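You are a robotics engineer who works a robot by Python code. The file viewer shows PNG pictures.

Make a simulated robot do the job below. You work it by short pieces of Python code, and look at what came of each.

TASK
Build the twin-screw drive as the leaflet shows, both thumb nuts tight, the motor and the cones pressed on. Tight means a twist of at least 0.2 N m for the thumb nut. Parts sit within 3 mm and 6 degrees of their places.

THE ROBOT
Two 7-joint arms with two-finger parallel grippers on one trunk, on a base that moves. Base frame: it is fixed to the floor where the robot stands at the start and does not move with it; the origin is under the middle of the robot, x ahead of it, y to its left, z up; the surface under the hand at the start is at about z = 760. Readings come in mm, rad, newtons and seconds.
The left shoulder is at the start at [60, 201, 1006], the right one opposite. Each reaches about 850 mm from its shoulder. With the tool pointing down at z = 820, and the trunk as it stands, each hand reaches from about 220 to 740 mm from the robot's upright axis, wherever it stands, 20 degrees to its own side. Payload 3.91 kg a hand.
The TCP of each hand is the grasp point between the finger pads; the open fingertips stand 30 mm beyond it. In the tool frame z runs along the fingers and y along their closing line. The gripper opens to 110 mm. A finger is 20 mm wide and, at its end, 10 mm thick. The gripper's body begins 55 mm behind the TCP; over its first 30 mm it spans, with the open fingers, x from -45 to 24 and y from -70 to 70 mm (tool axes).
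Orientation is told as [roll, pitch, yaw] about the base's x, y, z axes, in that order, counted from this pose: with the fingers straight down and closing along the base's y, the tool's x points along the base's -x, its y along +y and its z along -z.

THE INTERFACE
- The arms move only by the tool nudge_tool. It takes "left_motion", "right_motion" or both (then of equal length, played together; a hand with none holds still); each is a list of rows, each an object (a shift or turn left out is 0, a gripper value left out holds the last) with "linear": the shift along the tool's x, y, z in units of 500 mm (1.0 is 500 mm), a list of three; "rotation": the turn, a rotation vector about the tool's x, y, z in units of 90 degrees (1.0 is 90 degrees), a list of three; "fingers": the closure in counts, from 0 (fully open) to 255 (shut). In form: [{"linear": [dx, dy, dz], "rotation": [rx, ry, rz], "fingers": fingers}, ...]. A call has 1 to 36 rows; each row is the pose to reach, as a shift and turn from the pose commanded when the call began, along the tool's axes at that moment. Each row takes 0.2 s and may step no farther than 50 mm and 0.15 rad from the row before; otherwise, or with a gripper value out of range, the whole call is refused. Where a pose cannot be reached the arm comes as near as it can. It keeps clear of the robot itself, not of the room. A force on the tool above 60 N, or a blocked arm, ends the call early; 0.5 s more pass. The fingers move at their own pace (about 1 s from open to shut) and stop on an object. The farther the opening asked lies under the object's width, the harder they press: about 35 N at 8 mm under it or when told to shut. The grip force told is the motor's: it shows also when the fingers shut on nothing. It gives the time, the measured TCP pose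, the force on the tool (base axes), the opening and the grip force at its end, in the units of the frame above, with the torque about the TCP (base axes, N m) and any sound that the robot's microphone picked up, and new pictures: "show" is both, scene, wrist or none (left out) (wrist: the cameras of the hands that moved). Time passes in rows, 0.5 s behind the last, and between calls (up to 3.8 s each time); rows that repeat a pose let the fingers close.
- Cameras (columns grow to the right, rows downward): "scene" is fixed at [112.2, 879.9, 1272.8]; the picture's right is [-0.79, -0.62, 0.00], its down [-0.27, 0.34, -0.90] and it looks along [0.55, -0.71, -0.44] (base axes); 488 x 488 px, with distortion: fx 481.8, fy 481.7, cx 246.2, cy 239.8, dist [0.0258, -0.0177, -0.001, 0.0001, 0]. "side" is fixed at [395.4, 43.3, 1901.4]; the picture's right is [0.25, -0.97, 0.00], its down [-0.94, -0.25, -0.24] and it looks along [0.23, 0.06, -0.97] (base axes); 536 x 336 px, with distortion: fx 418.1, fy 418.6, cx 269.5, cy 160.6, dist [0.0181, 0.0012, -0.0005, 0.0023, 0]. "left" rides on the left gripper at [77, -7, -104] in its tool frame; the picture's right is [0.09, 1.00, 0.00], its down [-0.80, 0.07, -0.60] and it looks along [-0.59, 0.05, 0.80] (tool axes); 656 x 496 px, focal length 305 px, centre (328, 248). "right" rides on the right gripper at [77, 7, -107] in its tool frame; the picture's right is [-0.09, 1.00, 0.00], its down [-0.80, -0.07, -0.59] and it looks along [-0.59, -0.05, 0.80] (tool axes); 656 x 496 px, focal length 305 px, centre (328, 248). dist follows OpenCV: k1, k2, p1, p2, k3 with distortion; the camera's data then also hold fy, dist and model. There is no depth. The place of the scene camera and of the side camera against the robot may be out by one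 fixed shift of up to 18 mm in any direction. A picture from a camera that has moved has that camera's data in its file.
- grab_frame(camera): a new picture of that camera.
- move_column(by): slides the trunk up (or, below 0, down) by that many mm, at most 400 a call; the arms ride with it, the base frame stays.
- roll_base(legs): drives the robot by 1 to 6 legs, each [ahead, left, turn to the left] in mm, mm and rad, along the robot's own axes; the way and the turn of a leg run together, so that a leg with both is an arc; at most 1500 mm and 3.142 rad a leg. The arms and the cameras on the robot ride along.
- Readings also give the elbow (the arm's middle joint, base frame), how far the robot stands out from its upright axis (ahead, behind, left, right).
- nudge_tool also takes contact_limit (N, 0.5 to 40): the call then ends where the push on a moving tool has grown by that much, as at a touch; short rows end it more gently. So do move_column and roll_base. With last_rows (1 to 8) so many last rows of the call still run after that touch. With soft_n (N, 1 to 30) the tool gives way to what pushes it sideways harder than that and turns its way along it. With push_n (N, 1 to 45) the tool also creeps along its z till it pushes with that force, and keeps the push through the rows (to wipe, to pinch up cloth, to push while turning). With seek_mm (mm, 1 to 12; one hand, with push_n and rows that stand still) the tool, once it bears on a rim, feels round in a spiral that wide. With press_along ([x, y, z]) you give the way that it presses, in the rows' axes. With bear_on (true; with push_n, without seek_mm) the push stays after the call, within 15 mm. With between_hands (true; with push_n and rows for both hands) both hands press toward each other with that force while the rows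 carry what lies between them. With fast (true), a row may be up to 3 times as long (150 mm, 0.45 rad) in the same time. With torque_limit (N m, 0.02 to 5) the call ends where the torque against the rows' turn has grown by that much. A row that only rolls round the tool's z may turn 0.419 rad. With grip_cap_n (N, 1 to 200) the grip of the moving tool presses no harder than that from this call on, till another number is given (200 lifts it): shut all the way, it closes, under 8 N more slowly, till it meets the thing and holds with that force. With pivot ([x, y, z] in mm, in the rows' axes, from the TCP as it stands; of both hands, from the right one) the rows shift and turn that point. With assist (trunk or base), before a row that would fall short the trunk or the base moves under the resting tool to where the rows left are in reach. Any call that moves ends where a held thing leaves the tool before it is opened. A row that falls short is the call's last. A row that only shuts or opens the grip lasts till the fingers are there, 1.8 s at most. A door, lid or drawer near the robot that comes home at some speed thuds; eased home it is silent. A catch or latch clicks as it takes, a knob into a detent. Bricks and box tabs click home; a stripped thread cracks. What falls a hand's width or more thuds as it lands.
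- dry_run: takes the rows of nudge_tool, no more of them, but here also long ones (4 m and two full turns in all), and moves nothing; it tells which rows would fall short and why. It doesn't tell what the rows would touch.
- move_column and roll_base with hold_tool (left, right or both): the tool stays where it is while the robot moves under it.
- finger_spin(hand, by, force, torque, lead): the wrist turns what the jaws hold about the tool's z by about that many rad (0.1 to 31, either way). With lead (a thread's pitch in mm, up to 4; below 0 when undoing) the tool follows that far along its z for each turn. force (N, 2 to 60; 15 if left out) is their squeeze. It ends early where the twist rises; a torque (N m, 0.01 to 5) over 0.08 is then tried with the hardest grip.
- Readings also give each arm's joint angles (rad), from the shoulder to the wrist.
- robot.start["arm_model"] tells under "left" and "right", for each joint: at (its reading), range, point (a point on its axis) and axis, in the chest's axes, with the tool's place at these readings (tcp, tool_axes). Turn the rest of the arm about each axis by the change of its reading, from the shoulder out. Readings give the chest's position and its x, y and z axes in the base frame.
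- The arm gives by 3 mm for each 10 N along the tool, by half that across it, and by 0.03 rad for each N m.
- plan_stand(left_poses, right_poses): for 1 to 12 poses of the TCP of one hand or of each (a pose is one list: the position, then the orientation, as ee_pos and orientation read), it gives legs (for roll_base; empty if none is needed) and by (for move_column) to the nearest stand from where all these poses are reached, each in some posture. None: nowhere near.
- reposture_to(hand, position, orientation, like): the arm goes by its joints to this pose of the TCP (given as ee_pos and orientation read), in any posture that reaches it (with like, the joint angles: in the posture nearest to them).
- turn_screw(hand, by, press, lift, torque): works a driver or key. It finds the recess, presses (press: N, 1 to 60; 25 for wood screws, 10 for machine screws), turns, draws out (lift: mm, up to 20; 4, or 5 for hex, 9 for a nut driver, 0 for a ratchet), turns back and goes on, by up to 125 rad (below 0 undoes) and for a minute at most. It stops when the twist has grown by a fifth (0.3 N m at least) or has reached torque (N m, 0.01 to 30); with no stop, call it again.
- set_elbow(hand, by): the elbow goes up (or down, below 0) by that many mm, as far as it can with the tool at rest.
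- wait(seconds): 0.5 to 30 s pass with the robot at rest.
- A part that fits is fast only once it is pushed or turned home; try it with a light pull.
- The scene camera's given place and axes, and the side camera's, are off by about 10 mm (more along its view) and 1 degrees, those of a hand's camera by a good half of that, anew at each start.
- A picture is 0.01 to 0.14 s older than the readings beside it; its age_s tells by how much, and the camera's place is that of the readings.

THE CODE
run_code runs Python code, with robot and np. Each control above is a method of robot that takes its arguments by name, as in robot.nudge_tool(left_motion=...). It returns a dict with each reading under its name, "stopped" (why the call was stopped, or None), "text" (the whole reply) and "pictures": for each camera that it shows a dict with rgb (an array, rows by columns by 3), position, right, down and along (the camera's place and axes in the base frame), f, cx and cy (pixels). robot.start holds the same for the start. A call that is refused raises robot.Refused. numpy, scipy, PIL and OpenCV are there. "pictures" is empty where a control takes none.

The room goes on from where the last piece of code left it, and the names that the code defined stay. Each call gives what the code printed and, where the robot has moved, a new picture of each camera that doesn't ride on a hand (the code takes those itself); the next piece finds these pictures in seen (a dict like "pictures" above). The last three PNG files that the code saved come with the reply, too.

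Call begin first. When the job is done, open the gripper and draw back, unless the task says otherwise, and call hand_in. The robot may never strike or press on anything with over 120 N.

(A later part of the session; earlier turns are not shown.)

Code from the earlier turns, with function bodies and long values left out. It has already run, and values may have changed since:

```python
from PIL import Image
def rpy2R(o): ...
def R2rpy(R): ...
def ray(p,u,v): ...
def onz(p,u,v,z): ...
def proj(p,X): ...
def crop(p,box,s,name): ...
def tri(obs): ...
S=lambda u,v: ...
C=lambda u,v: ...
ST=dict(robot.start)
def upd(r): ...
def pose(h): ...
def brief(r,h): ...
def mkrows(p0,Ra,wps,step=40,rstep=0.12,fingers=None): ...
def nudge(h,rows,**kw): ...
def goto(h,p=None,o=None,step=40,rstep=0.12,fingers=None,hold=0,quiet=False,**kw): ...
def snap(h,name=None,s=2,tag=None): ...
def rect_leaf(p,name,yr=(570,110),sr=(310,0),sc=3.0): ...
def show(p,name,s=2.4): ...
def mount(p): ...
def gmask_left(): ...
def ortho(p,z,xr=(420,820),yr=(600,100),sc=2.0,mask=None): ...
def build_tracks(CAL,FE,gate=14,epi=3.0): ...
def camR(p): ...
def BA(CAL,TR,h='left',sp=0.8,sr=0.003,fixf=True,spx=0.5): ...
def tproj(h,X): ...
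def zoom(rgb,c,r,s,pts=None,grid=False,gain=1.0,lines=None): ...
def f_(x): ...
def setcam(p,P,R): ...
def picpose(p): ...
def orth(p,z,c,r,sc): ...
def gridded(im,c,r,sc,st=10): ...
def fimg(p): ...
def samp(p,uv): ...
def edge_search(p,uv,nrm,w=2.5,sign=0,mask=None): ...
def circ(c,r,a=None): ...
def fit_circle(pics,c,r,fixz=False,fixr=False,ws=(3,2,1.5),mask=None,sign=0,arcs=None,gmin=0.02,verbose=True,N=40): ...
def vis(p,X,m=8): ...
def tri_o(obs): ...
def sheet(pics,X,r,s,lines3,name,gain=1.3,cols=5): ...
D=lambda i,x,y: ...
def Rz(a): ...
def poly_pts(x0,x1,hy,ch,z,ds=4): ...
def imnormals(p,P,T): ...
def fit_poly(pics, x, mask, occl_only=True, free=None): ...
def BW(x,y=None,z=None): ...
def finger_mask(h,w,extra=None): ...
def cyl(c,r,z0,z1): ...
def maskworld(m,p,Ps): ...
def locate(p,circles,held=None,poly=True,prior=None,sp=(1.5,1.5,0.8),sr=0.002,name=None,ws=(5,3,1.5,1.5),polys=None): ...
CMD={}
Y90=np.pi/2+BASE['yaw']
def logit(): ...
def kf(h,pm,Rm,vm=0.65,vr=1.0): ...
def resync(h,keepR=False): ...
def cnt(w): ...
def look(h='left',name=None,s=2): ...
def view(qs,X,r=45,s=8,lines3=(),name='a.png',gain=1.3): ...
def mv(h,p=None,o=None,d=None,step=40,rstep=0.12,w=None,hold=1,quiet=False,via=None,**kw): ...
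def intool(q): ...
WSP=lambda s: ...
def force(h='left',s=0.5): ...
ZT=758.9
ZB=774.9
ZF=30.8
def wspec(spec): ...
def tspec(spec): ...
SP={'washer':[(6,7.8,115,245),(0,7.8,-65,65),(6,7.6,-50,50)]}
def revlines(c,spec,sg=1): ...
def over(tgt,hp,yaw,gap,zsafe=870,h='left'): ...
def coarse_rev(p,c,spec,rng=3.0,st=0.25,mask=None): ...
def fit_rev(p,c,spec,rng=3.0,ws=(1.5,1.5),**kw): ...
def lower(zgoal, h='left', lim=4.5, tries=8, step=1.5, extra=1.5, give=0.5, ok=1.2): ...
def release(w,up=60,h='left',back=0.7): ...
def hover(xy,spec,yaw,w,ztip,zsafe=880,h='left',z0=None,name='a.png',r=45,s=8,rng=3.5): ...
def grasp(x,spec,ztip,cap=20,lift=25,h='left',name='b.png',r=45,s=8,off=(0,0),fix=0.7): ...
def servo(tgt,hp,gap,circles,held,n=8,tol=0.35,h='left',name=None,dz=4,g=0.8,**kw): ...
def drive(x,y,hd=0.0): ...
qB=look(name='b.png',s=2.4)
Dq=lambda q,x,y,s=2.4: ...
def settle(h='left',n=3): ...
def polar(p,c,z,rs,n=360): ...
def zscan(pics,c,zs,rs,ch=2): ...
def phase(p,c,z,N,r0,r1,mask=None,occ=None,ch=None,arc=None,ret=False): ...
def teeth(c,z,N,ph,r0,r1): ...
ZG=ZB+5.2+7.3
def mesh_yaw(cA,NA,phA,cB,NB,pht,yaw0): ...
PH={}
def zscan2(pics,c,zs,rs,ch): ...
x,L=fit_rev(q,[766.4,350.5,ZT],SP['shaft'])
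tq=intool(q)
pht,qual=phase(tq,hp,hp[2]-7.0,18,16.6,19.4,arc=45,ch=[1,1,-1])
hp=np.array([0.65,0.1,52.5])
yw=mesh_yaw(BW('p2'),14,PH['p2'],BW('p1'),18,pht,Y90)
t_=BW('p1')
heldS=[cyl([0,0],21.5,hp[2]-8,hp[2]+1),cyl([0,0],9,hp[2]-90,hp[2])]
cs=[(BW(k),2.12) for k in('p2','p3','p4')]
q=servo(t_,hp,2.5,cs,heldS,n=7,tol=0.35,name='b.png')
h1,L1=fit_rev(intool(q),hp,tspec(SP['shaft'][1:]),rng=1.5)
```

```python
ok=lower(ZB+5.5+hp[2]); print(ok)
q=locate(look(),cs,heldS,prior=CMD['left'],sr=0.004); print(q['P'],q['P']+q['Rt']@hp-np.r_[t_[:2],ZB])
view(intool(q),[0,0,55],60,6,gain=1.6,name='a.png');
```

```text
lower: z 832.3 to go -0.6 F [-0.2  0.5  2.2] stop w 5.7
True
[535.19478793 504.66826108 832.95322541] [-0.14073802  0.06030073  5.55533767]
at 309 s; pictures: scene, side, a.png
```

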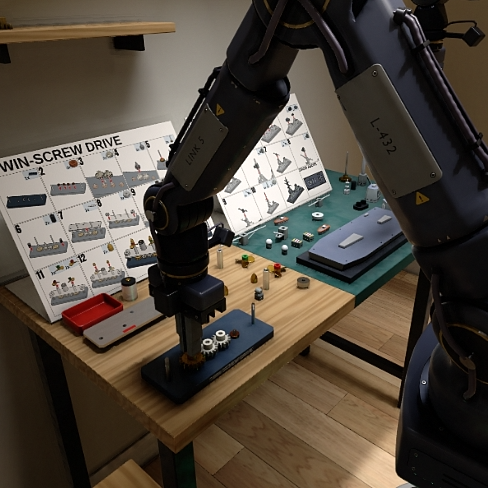

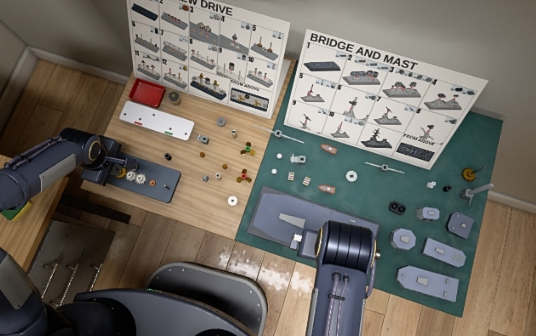

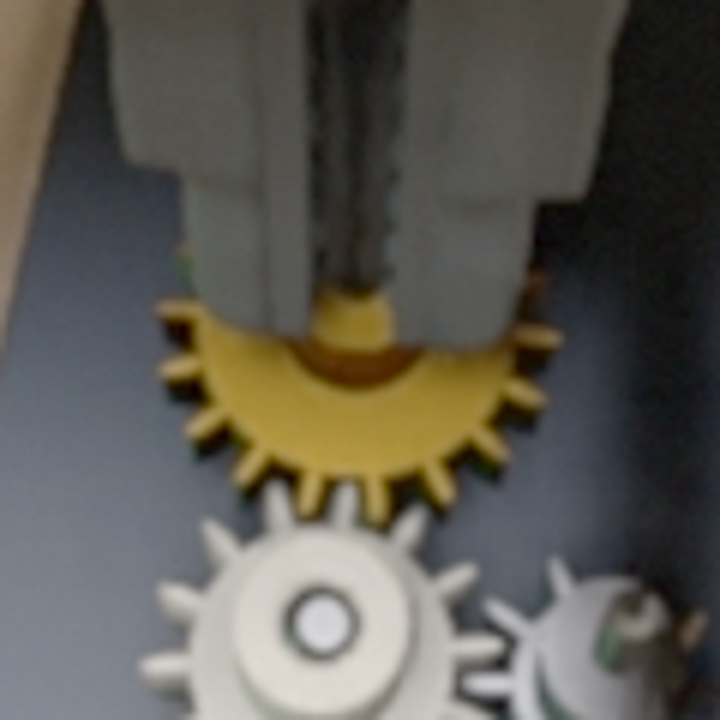

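```python
release(26,up=100)
mv('left',BW(0,50,935),[0,0,Y90],w=70,quiet=True)
q=locate(look(),cs,None,prior=CMD['left'],sr=0.004); print(q['fit'],q['dx'])
for k in('p2','p3'):
    PH[k],qual=phase(q,BW(k),ZG,14,12.5,15.3); print(k,np.degrees(PH[k]),qual)
view(q,BW(0,20,ZG+20),80,5,lines3=[circ(BW(0,46,ZB+95.5),3)],name='c.png')
ims=[]
for yw_ in (-0.66,-0.66+np.pi/2):
    mv('left',[480,430,1000],[0,0,yw_],w=26,quiet=True)
    sc=robot.grab_frame(camera='scene')['pictures']['scene']; P,R=CMD['left']
    W=lambda L:(np.array(L,float)@R.T+P)
    L=[W([[x,y,z] for x,y in((-45,-70),(24,-70),(24,70),(-45,70),(-45,-70))]) for z in(-55,-85,-125)]+[W([[0,0,30],[0,0,-200]]),W([[79,-5,-120],[0,0,-120]])]
    ims.append(zoom(sc['rgb'],proj(sc,P+[0,0,70])[0],(110,120),4,lines=[proj(sc,l) for l in L],gain=2.0))
Image.fromarray(np.hstack(ims)).save('a.png')
```

```text
left pos [533.5, 505.2, 832.7] ori [0.0, 0.001, 1.527] F [0.4, -0.5, 0.4] T [0.01, 0.0, 0.0] w 25.5 ff 0.1 stop None
(118, 0.19) [ 6.78846556e-01 -3.34732249e-01 -5.93272747e-01  5.42152537e-04
  1.19397408e-03  2.40473728e-03]
p2 5.636459202400233 0.7101752865927682
p3 3.657559597786258 0.7702746454796263
at 322 s; pictures: scene, side, c.png, a.png
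```

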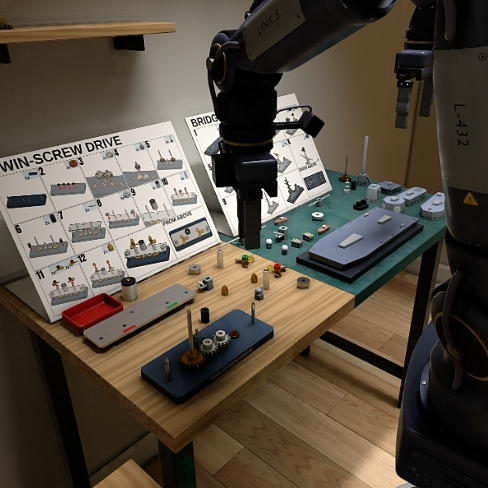

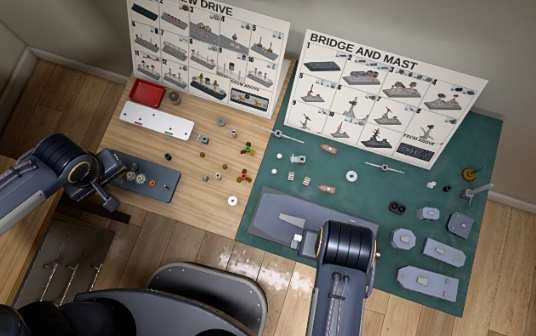

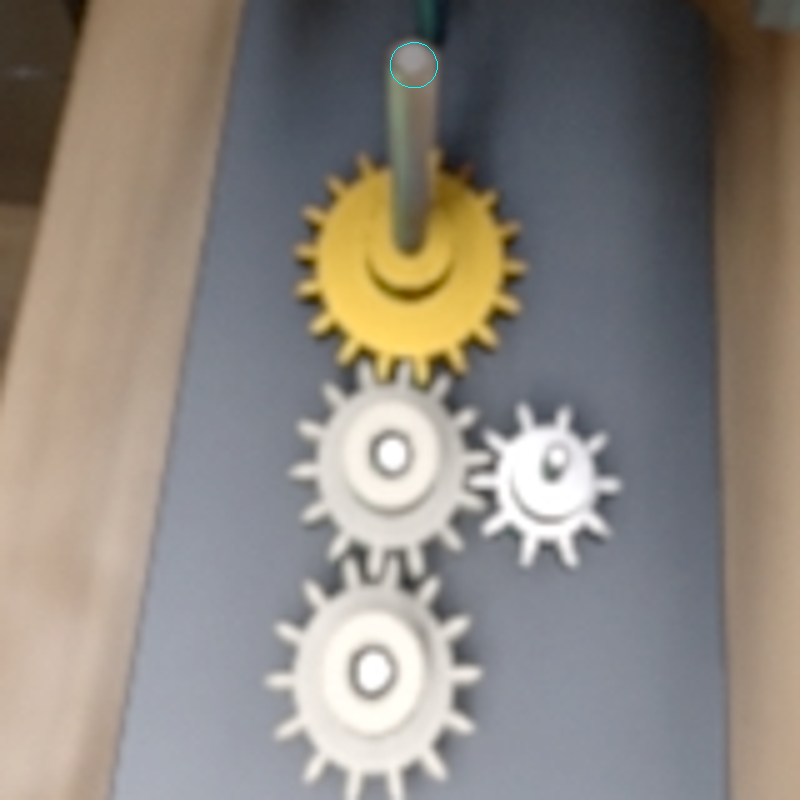

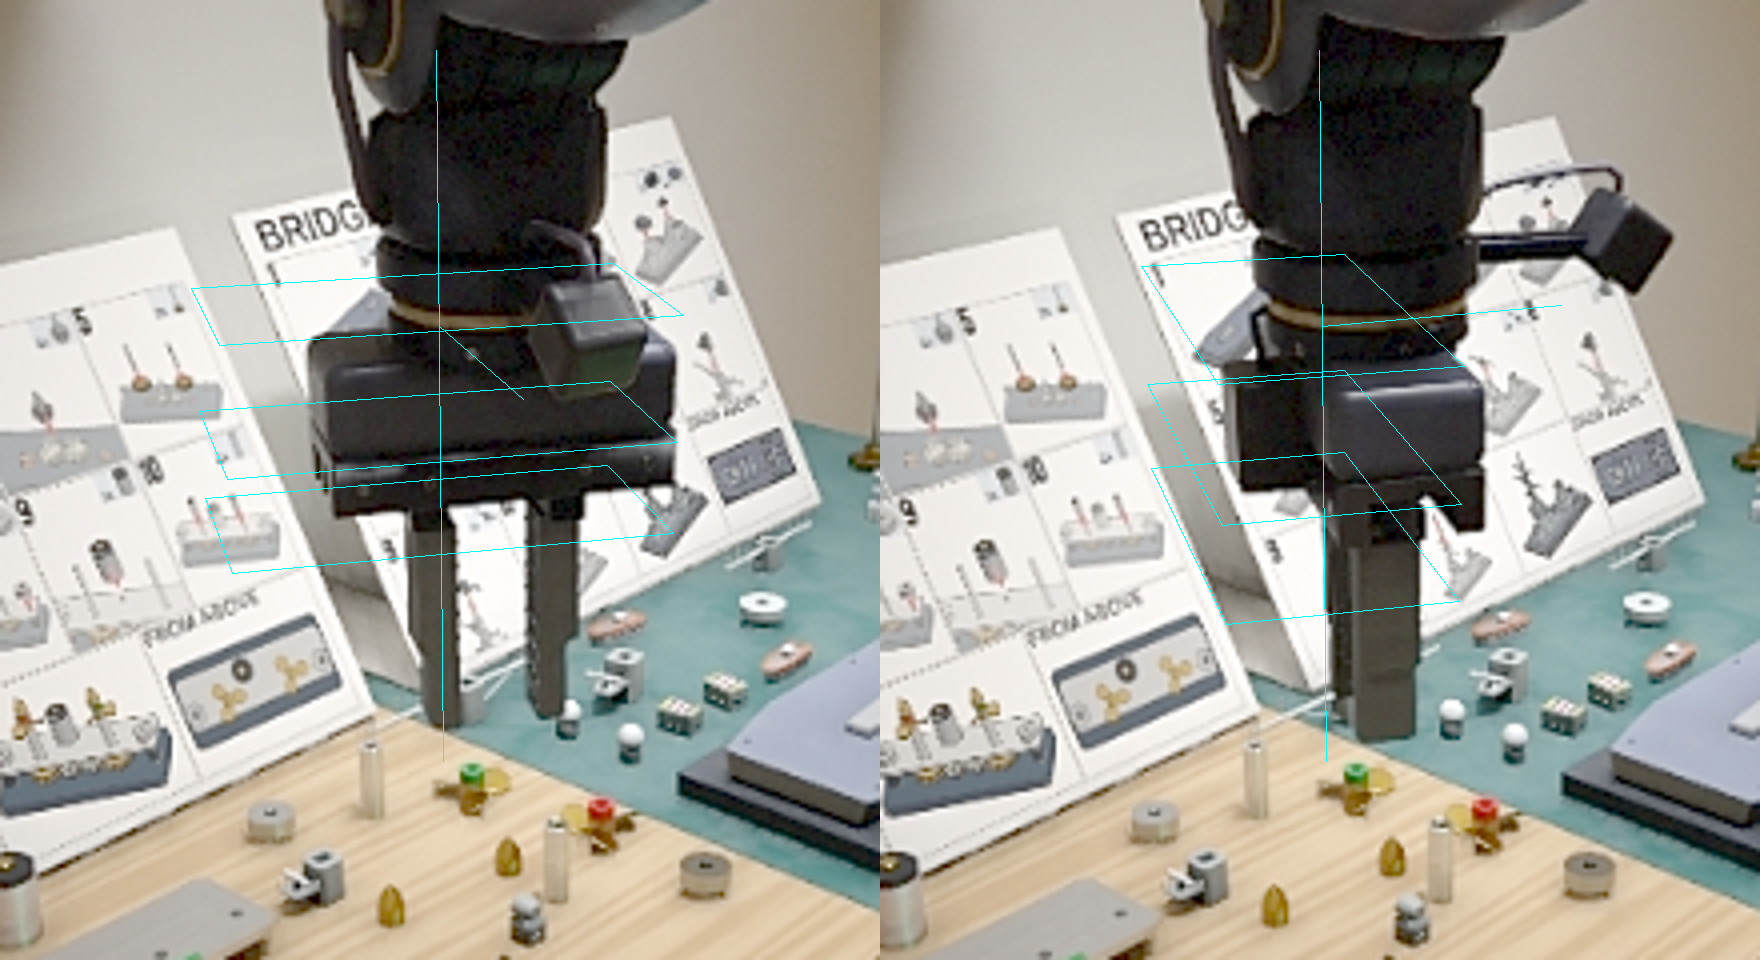

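```python
print('room corner',onz(*Dq(qB,1480,545),0).round(),onz(*Dq(qB,1574,760),0).round(),onz(*Dq(qB,1020,475),0).round())
print('table right edge',onz(*Dq(qB,1017,780),ZT).round(),onz(*Dq(qB,1000,160),ZT).round())
mv('left',[480,440,1020],[0,0,0.3],w=26,quiet=True)
drive(55,-250); drive(50,-840)
mv('left',[420,-600,1020],[0,0,0.3],w=110,quiet=True)
q=look(name='a.png',s=2.4)
```

```text
room corner [  897. -1322.     0.] [  657. -1321.     0.] [ 936. -689.    0.]
table right edge [ 586. -463.  759.] [ 898. -482.  759.]
base [57.9, -256.3, 0.015] None [444.7, -67.1, 1021.7] [-0.001, -0.001, 0.306]
base [47.3, -845.5, 0.013] None [435.8, -656.1, 1021.2] [-0.001, -0.002, 0.306]
at 331 s; pictures: scene, side, a.png
```

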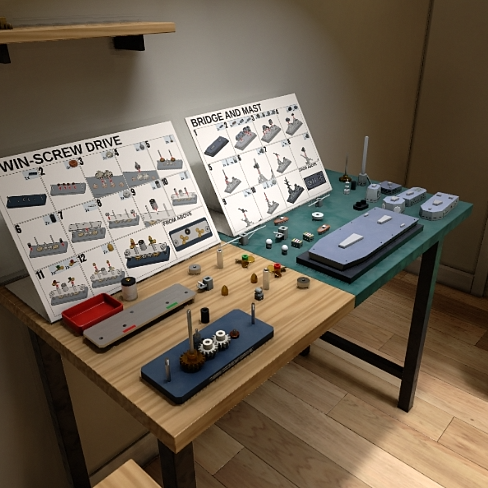

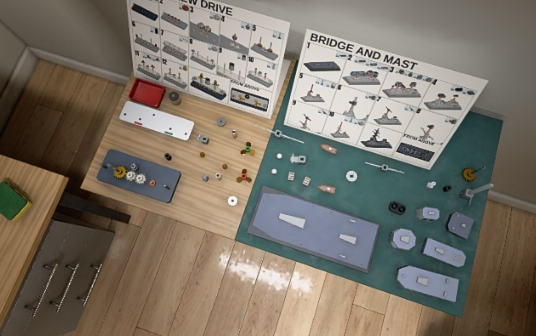

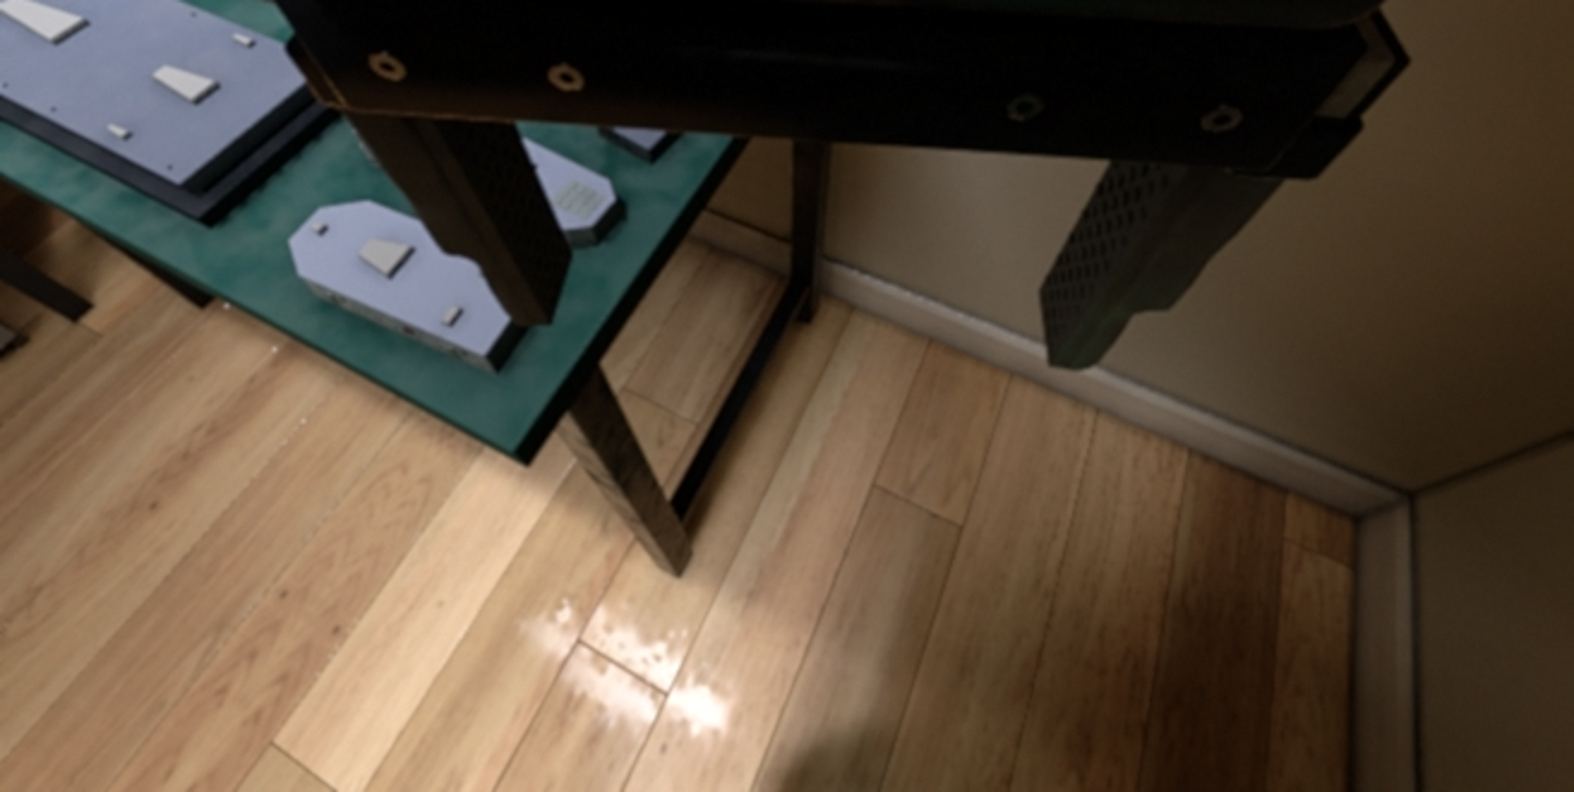

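```python
print('leg',onz(*Dq(q,680,577),0).round(),onz(*Dq(q,693,553),0).round())
print('wall',onz(*Dq(q,1355,520),0).round(),onz(*Dq(q,1350,790),0).round())
print('table corner',onz(*Dq(q,516,453),ZT).round())
print(ST['stands out'],ST['right_elbow'],ST['right_ee_pos'])
print(robot.plan_stand(left_poses=[[777,-414,840,0,0,0.5],[777,-414,930,0,0,0.5],[721,-355,800,0,0.3,-1.57]])['text'])
```

```text
leg [ 456. -421.    0.] [ 491. -424.    0.]
wall [  898. -1297.     0.] [  558. -1277.     0.]
table corner [ 402. -454.  759.]
[424.0, 287.0, 374.0, 380.0] [101.6, -1161.4, 1321.8] [410.5, -1145.6, 1081.2]
legs: [[225.0, 0.0, 0.0]]
by: 0.0
at 331 s; pictures: scene, side
```

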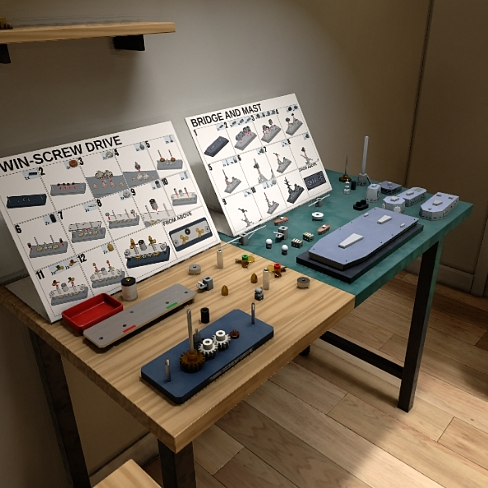

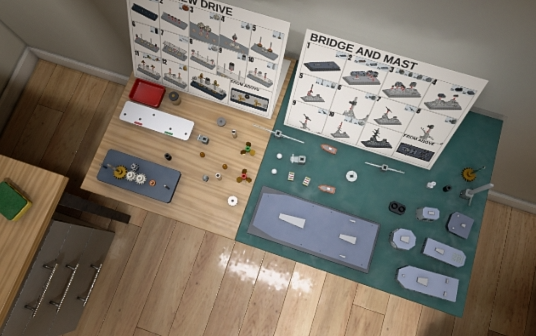

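```python
drive(245,-780)
settle()
FV=[]
for p_,o_ in [([720,-420,1000],[0,0,0.5]),([760,-380,1000],[0,0,1.0]),([690,-370,990],[0,0,0])]:
    mv('left',p_,o_,hold=2); FV.append(look())
show(FV[0],'a.png');show(FV[1],'b.png');show(FV[2],'c.png')
```

```text
base [249.5, -779.2, 0.015] None [623.4, -532.3, 1021.0] [-0.004, 0.002, 0.299]
[ 623.65313784 -532.85669299 1021.8675749 ] [-0.00394308  0.0022165   0.29923846]
left pos [719.1, -417.5, 998.9] ori [0.001, 0.005, 0.498] F [-0.2, -0.6, -0.7] T [-0.02, -0.03, 0.02] w 109.9 ff 0.1 stop None
left pos [758.4, -379.9, 1001.3] ori [0.0, 0.001, 1.0] F [-0.4, 0.1, 1.1] T [0.03, 0.01, -0.03] w 109.9 ff 0.1 stop None
left pos [688.5, -370.8, 989.6] ori [-0.003, -0.003, 0.002] F [-0.1, 0.3, 0.1] T [0.01, -0.04, 0.01] w 109.9 ff 0.0 stop None
at 341 s; pictures: scene, side, a.png, b.png, c.png
```

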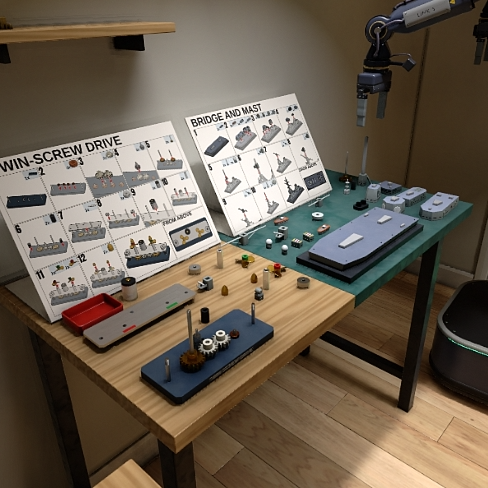

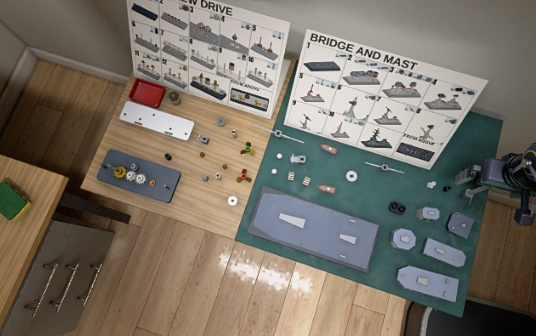

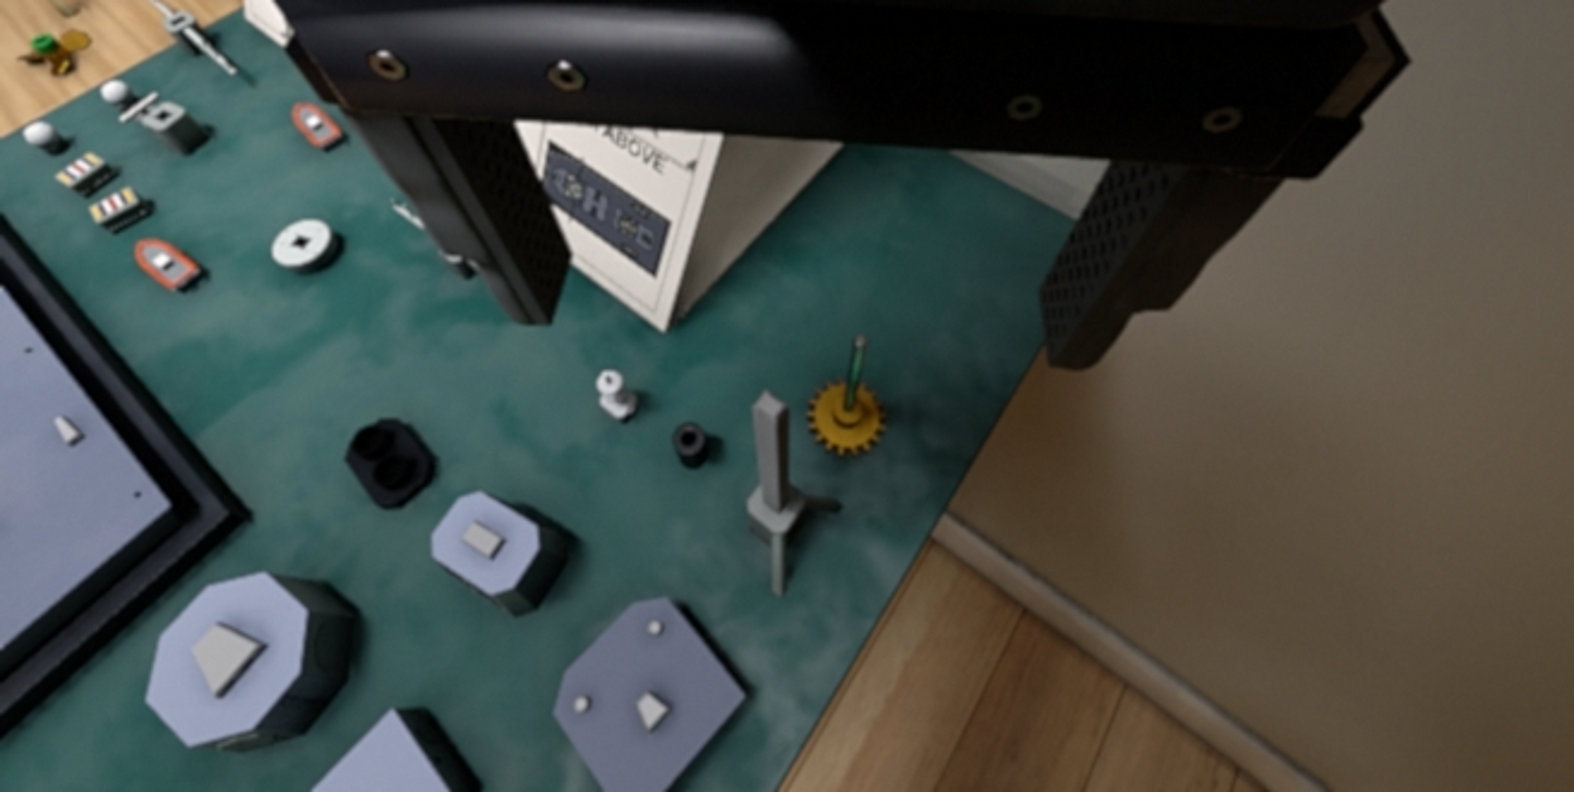

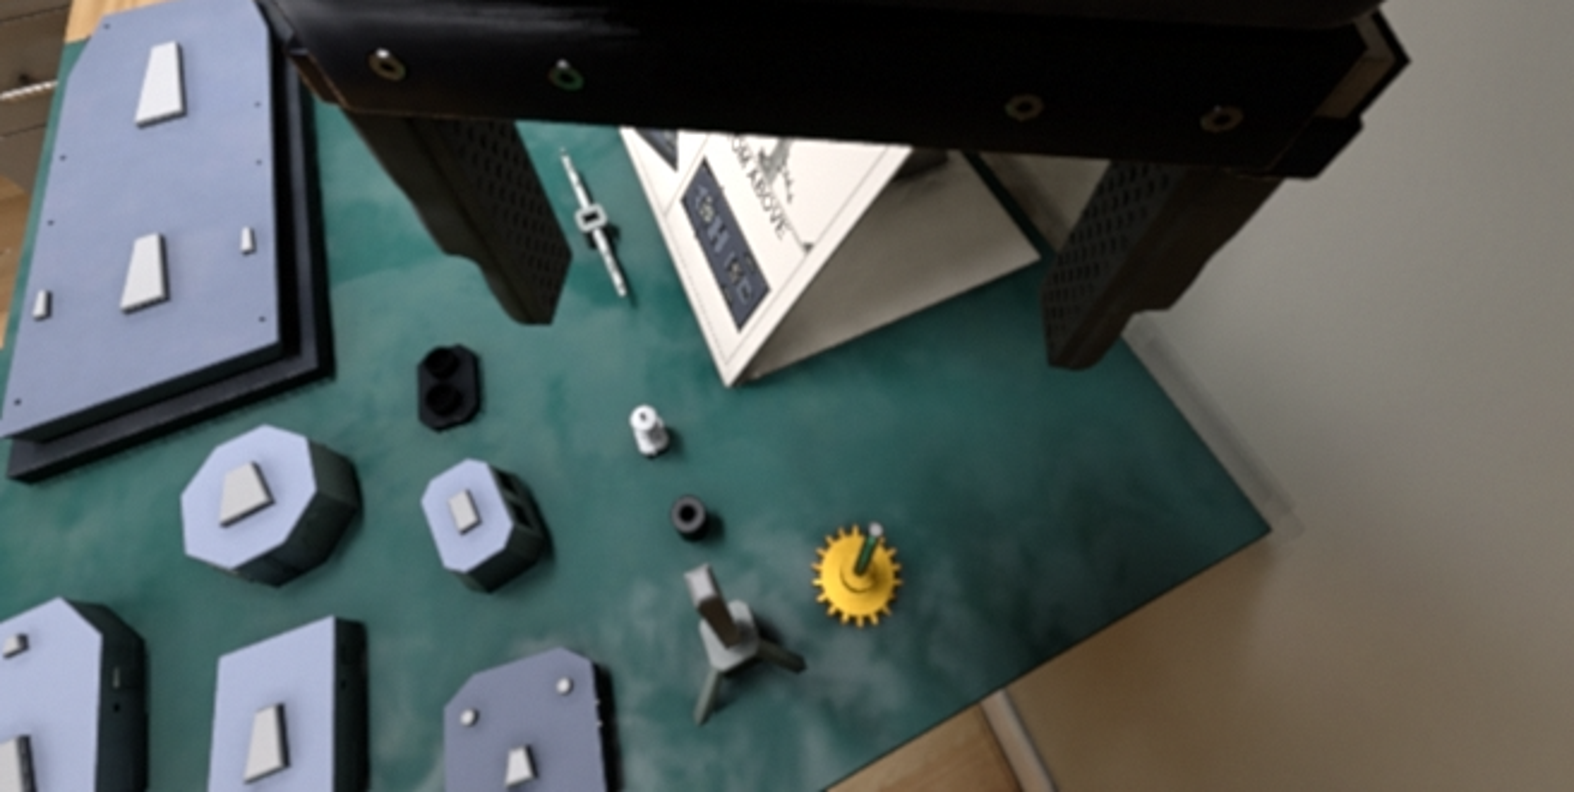

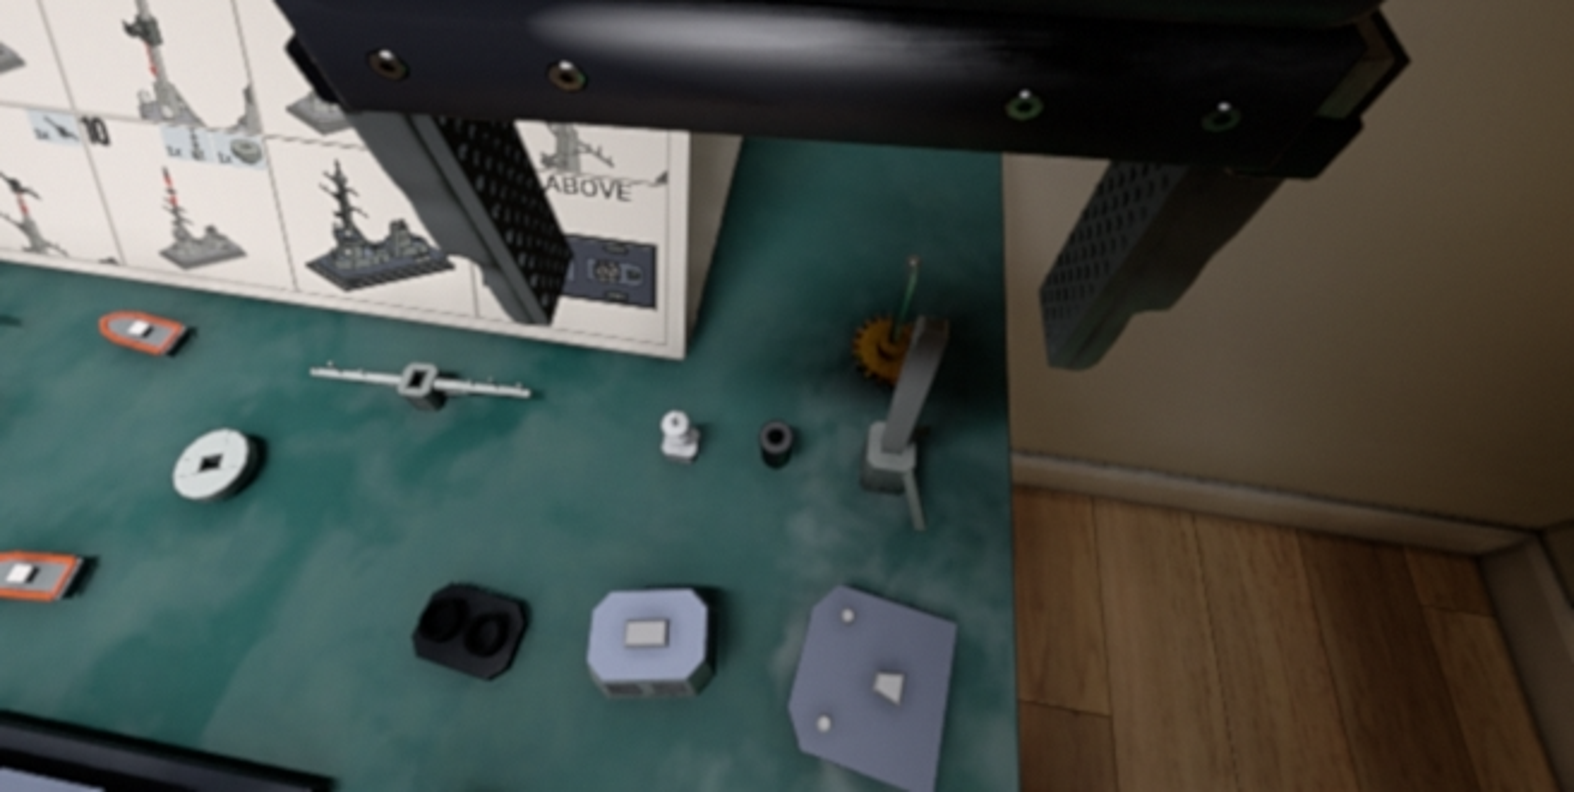

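```python
FP={}
for n,obs in dict(shaft=[(860,342),(875,529),(913,262)],spacer=[(690,438),(688,514),(776,436)],mast=[(770,405),(699,578),(933,330)],mastlow=[(776,505),(730,636),(894,443)],ant=[(609,378),(643,415),(675,421)],leaf=[(666,331),(730,387),(685,358)]).items():
    FP[n],e=tri([Dq(q_,*o) for q_,o in zip(FV,obs)]); print(n,FP[n],e)
def hand_clear(P,R,pts,w=26):
    T=(np.atleast_2d(pts)-P)@R; out=[]
    boxes=[((-11,11),(-w/2-10,w/2+10),(8,31)),((-13,13),(-w/2-16,w/2+16),(-55,8)),((-25,25),(-58,58),(-112,-54)),((-46,0),(-35,35),(-112,-60)),((-42,42),(-42,42),(-260,-110)),((30,110),(-25,15),(-160,-108))]
    for b in boxes:
        b=np.array(b); d=np.linalg.norm(np.maximum(0,np.maximum(b[:,0]-T,T-b[:,1])),axis=1); out.append(d.min())
    return np.round(out)
def rod(X,z0=ZT): return np.array([[X[0],X[1],z] for z in np.arange(z0,X[2]+3,3)])
for yw_ in (0.3,0.5,0.7):
    print(yw_,hand_clear(np.r_[FP['shaft'][:2],ZT+ZF+50],rpy2R([0,0,yw_]),rod(FP['mast'])))
```

```text
shaft [ 774.6 -412.5  848.4] [1.  1.1 0.2]
spacer [ 719.  -360.   781.9] [1.2 0.9 0.3]
mast [ 715.8 -409.9  904.7] [1.5 1.7 0.9]
mastlow [ 715.8 -411.4  794.2] [1.  0.6 0.6]
ant [ 717.2 -315.7  796.1] [1.  0.9 0.6]
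leaf [ 761.2 -308.4  762.2] [0.6 0.8 0.6]
0.3 [44. 42. 30. 55. 46. 42.]
0.5 [40. 37. 25. 50. 45. 45.]
0.7 [36. 32. 18. 44. 44. 49.]
at 341 s; pictures: none, as the robot has not moved
```

```python
c=FP['shaft']
mv('left',[c[0],c[1],990],[0,0,0.5],w=28)
mv('left',[c[0],c[1],930],step=20,hold=2)
q=look(); x,L=fit_rev(q,[c[0],c[1],ZT],SP['shaft']); view(q,x+[0,0,30],70,5,lines3=L+[circ(x+[0,0,90],3)],name='c.png')
assert np.linalg.norm(x[:2]-c[:2])<4
r=mv('left',[x[0],x[1],ZT+ZF+52],step=6,contact_limit=3); assert not r['stopped']
q=look(); x,L=fit_rev(q,x,SP['shaft'])
hp=grasp(x,SP['shaft'],40,name='b.png',fix=0.7,cap=25,lift=15,r=55,s=7); print(hp)
q=look(); tq=intool(q)
pht,qual=phase(tq,hp,hp[2]-7.0,18,16.6,19.4,arc=60,ch=[1,1,-1]); print(np.degrees(pht),qual)
view(tq,[0,0,65],lines3=teeth(hp,hp[2]-7.0,18,pht,15.5,20),name='a.png');
```

```text
left pos [775.9, -412.7, 991.7] ori [0.003, -0.004, 0.497] F [0.6, 0.3, -0.5] T [0.01, -0.01, -0.03] w 40.1 ff 0.1 stop None
left pos [775.0, -413.3, 929.2] ori [0.003, 0.0, 0.498] F [-0.7, 0.4, -0.2] T [0.03, -0.01, -0.01] w 28.0 ff 0.0 stop None
  rev [ 774.44 -412.57  758.9 ] n 67 / 69 med 0.18
left pos [775.6, -414.8, 841.7] ori [0.003, 0.002, 0.498] F [0.3, 0.4, -0.1] T [0.01, -0.01, 0.01] w 28.0 ff 0.1 stop None
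  rev [ 774.35 -411.7   758.9 ] n 67 / 69 med 0.22
left pos [774.0, -410.8, 828.8] ori [0.003, 0.002, 0.498] F [0.4, 0.2, -0.1] T [-0.01, 0.03, 0.06] w 28.0 ff 0.0 stop None
  rev [-0.27 -1.81 70.74] n 69 / 69 med 0.2
  rev [ 0.37  0.4  70.81] n 64 / 69 med 0.19
left pos [775.2, -412.5, 829.2] ori [0.002, 0.002, 0.498] F [0.1, -0.3, 0.1] T [0.02, 0.01, 0.0] w 5.7 ff 20.5 stop None
  rev [ 2.700e-01 -5.000e-02  7.076e+01] n 68 / 69 med 0.26
left pos [774.5, -412.6, 844.4] ori [0.002, 0.0, 0.498] F [0.6, 0.3, -0.2] T [0.01, 0.02, -0.02] w 5.7 ff 21.0 stop None
  rev [ 2.700e-01 -5.000e-02  7.076e+01] n 67 / 69 med 0.25
[ 2.68148223e-01 -4.98149625e-02  7.07633255e+01]
6.4556713033156345 0.925392313690668
at 354 s; pictures: scene, side, c.png, b.png, a.png
```

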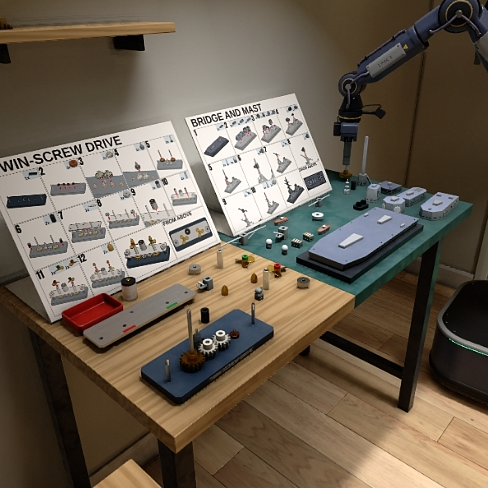

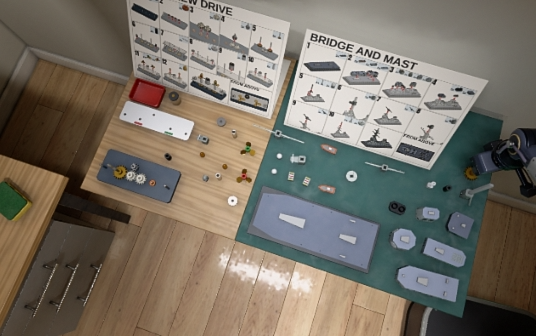

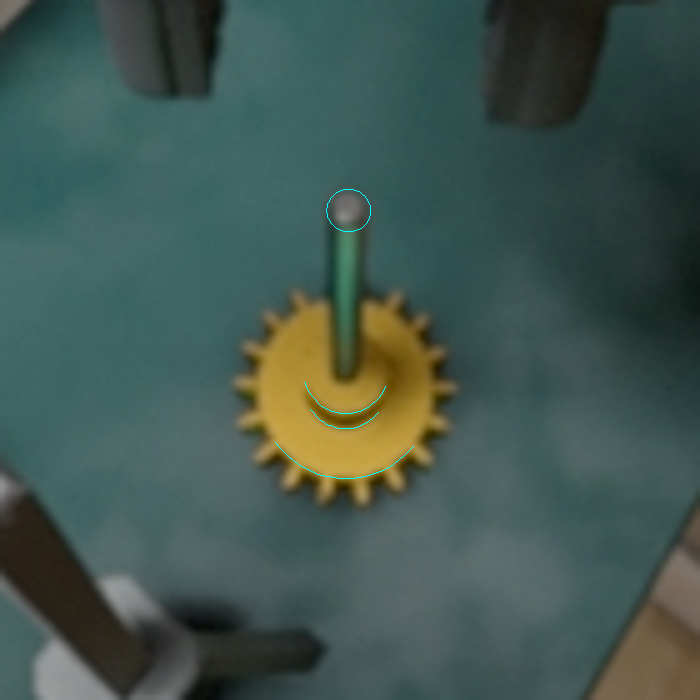

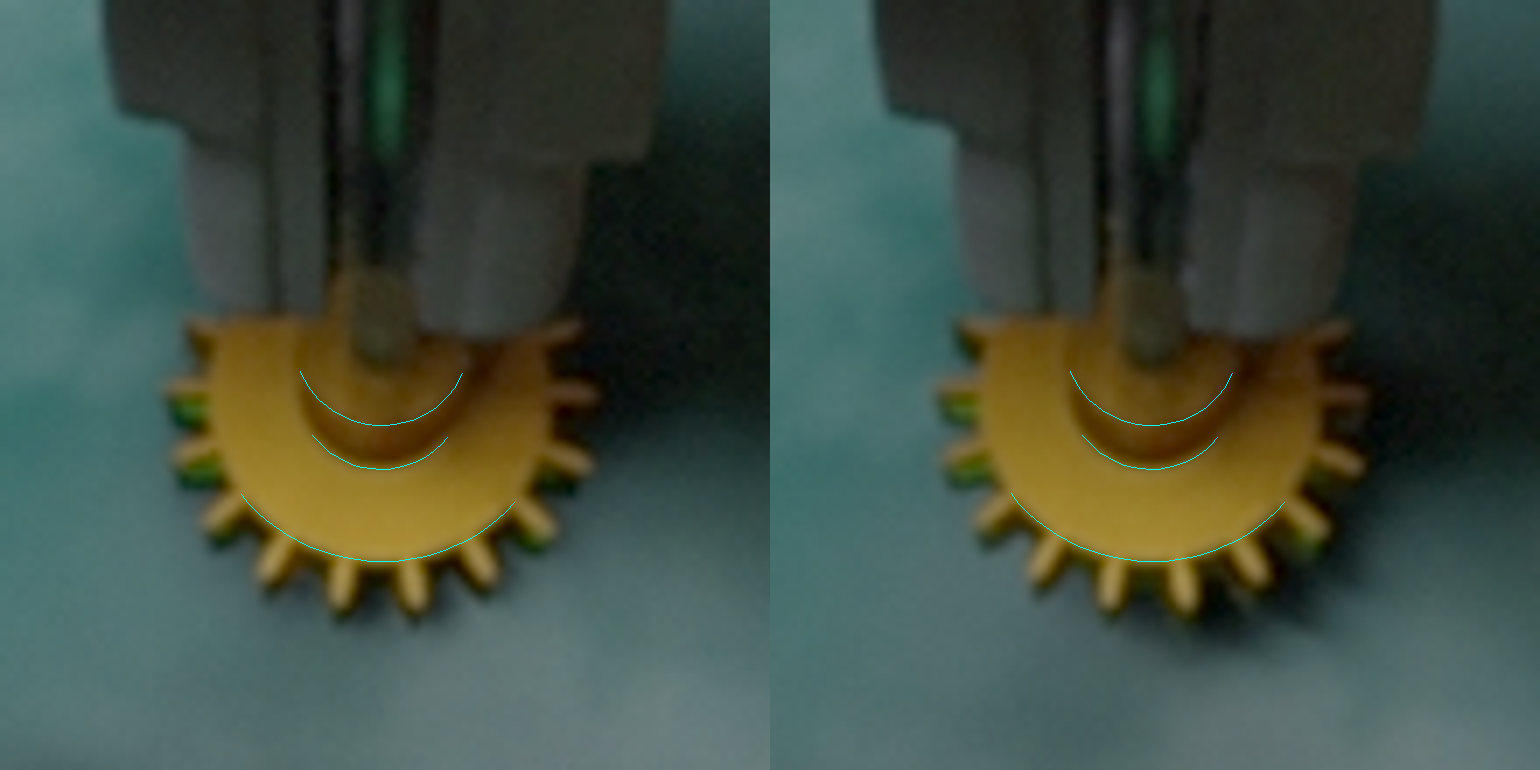

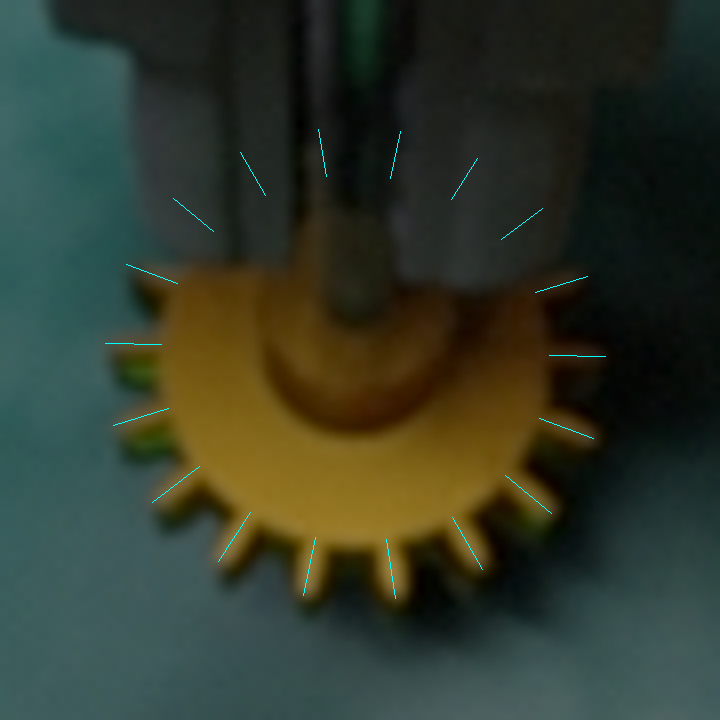

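```python
mv('left',d=[0,0,180],step=20)
mv('left',[650,-580,1030],[0,0,0.5],quiet=True)
drive(50,-780); drive(60,250); drive(92,255)
settle()
yw=mesh_yaw(BW('p3'),14,PH['p3'],BW('p4'),18,pht,Y90-0.5); print(np.degrees(yw-Y90))
t_=BW('p4'); over(t_,hp,yw,110,960)
heldS=[cyl([0,0],21.5,hp[2]-8,hp[2]+1),cyl([0,0],9,hp[2]-90,hp[2])]
q=look(name='a.png')
over(t_,hp,yw,18,0)
cs=[(BW(k),2.12) for k in('p2','p3')]+[(BW('sR'),2.2)]
OCC=[cyl(BW(k),16,ZB,ZB+13) for k in('p2','p3')]+[cyl(BW('p1'),20,ZB,ZB+13),cyl(BW('p1'),4,ZB,ZB+96)]
q=locate(look(),cs,heldS,prior=CMD['left'],sr=0.004,name='b.png'); print(q['fit'],q['dx'])
h1,L1=fit_rev(intool(q),hp,tspec(SP['shaft']),rng=1.5)
pht2,qual=phase(intool(q),hp,hp[2]-7.0,18,16.6,19.4,arc=60,ch=[1,1,-1]); print(np.degrees(pht2),qual)
```

```text
left pos [774.8, -414.9, 1023.8] ori [0.002, 0.0, 0.498] F [-0.7, 0.0, -0.5] T [-0.01, -0.02, -0.02] w 5.7 ff 21.0 stop None
base [53.8, -784.3, 0.02] None [453.6, -579.9, 1027.7] [0.002, 0.003, 0.501]
base [54.0, 286.3, 0.028] None [455.3, 487.2, 1029.6] [-0.001, 0.001, 0.506]
base [93.6, 251.9, -0.0] None [499.9, 444.1, 1029.3] [0.002, 0.002, 0.479]
[ 499.04946086  443.98650909 1031.46477466] [0.0023768  0.00108093 0.4794016 ]
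-18.964860871739504
(77, 0.13) [ 0.5847189   0.60275911 -0.12517244  0.0008544   0.00294363  0.00431504]
  rev [2.400e-01 3.000e-02 7.076e+01] n 67 / 69 med 0.3
6.3065767859382955 0.9005202071655916
at 373 s; pictures: scene, side, a.png, b.png
```

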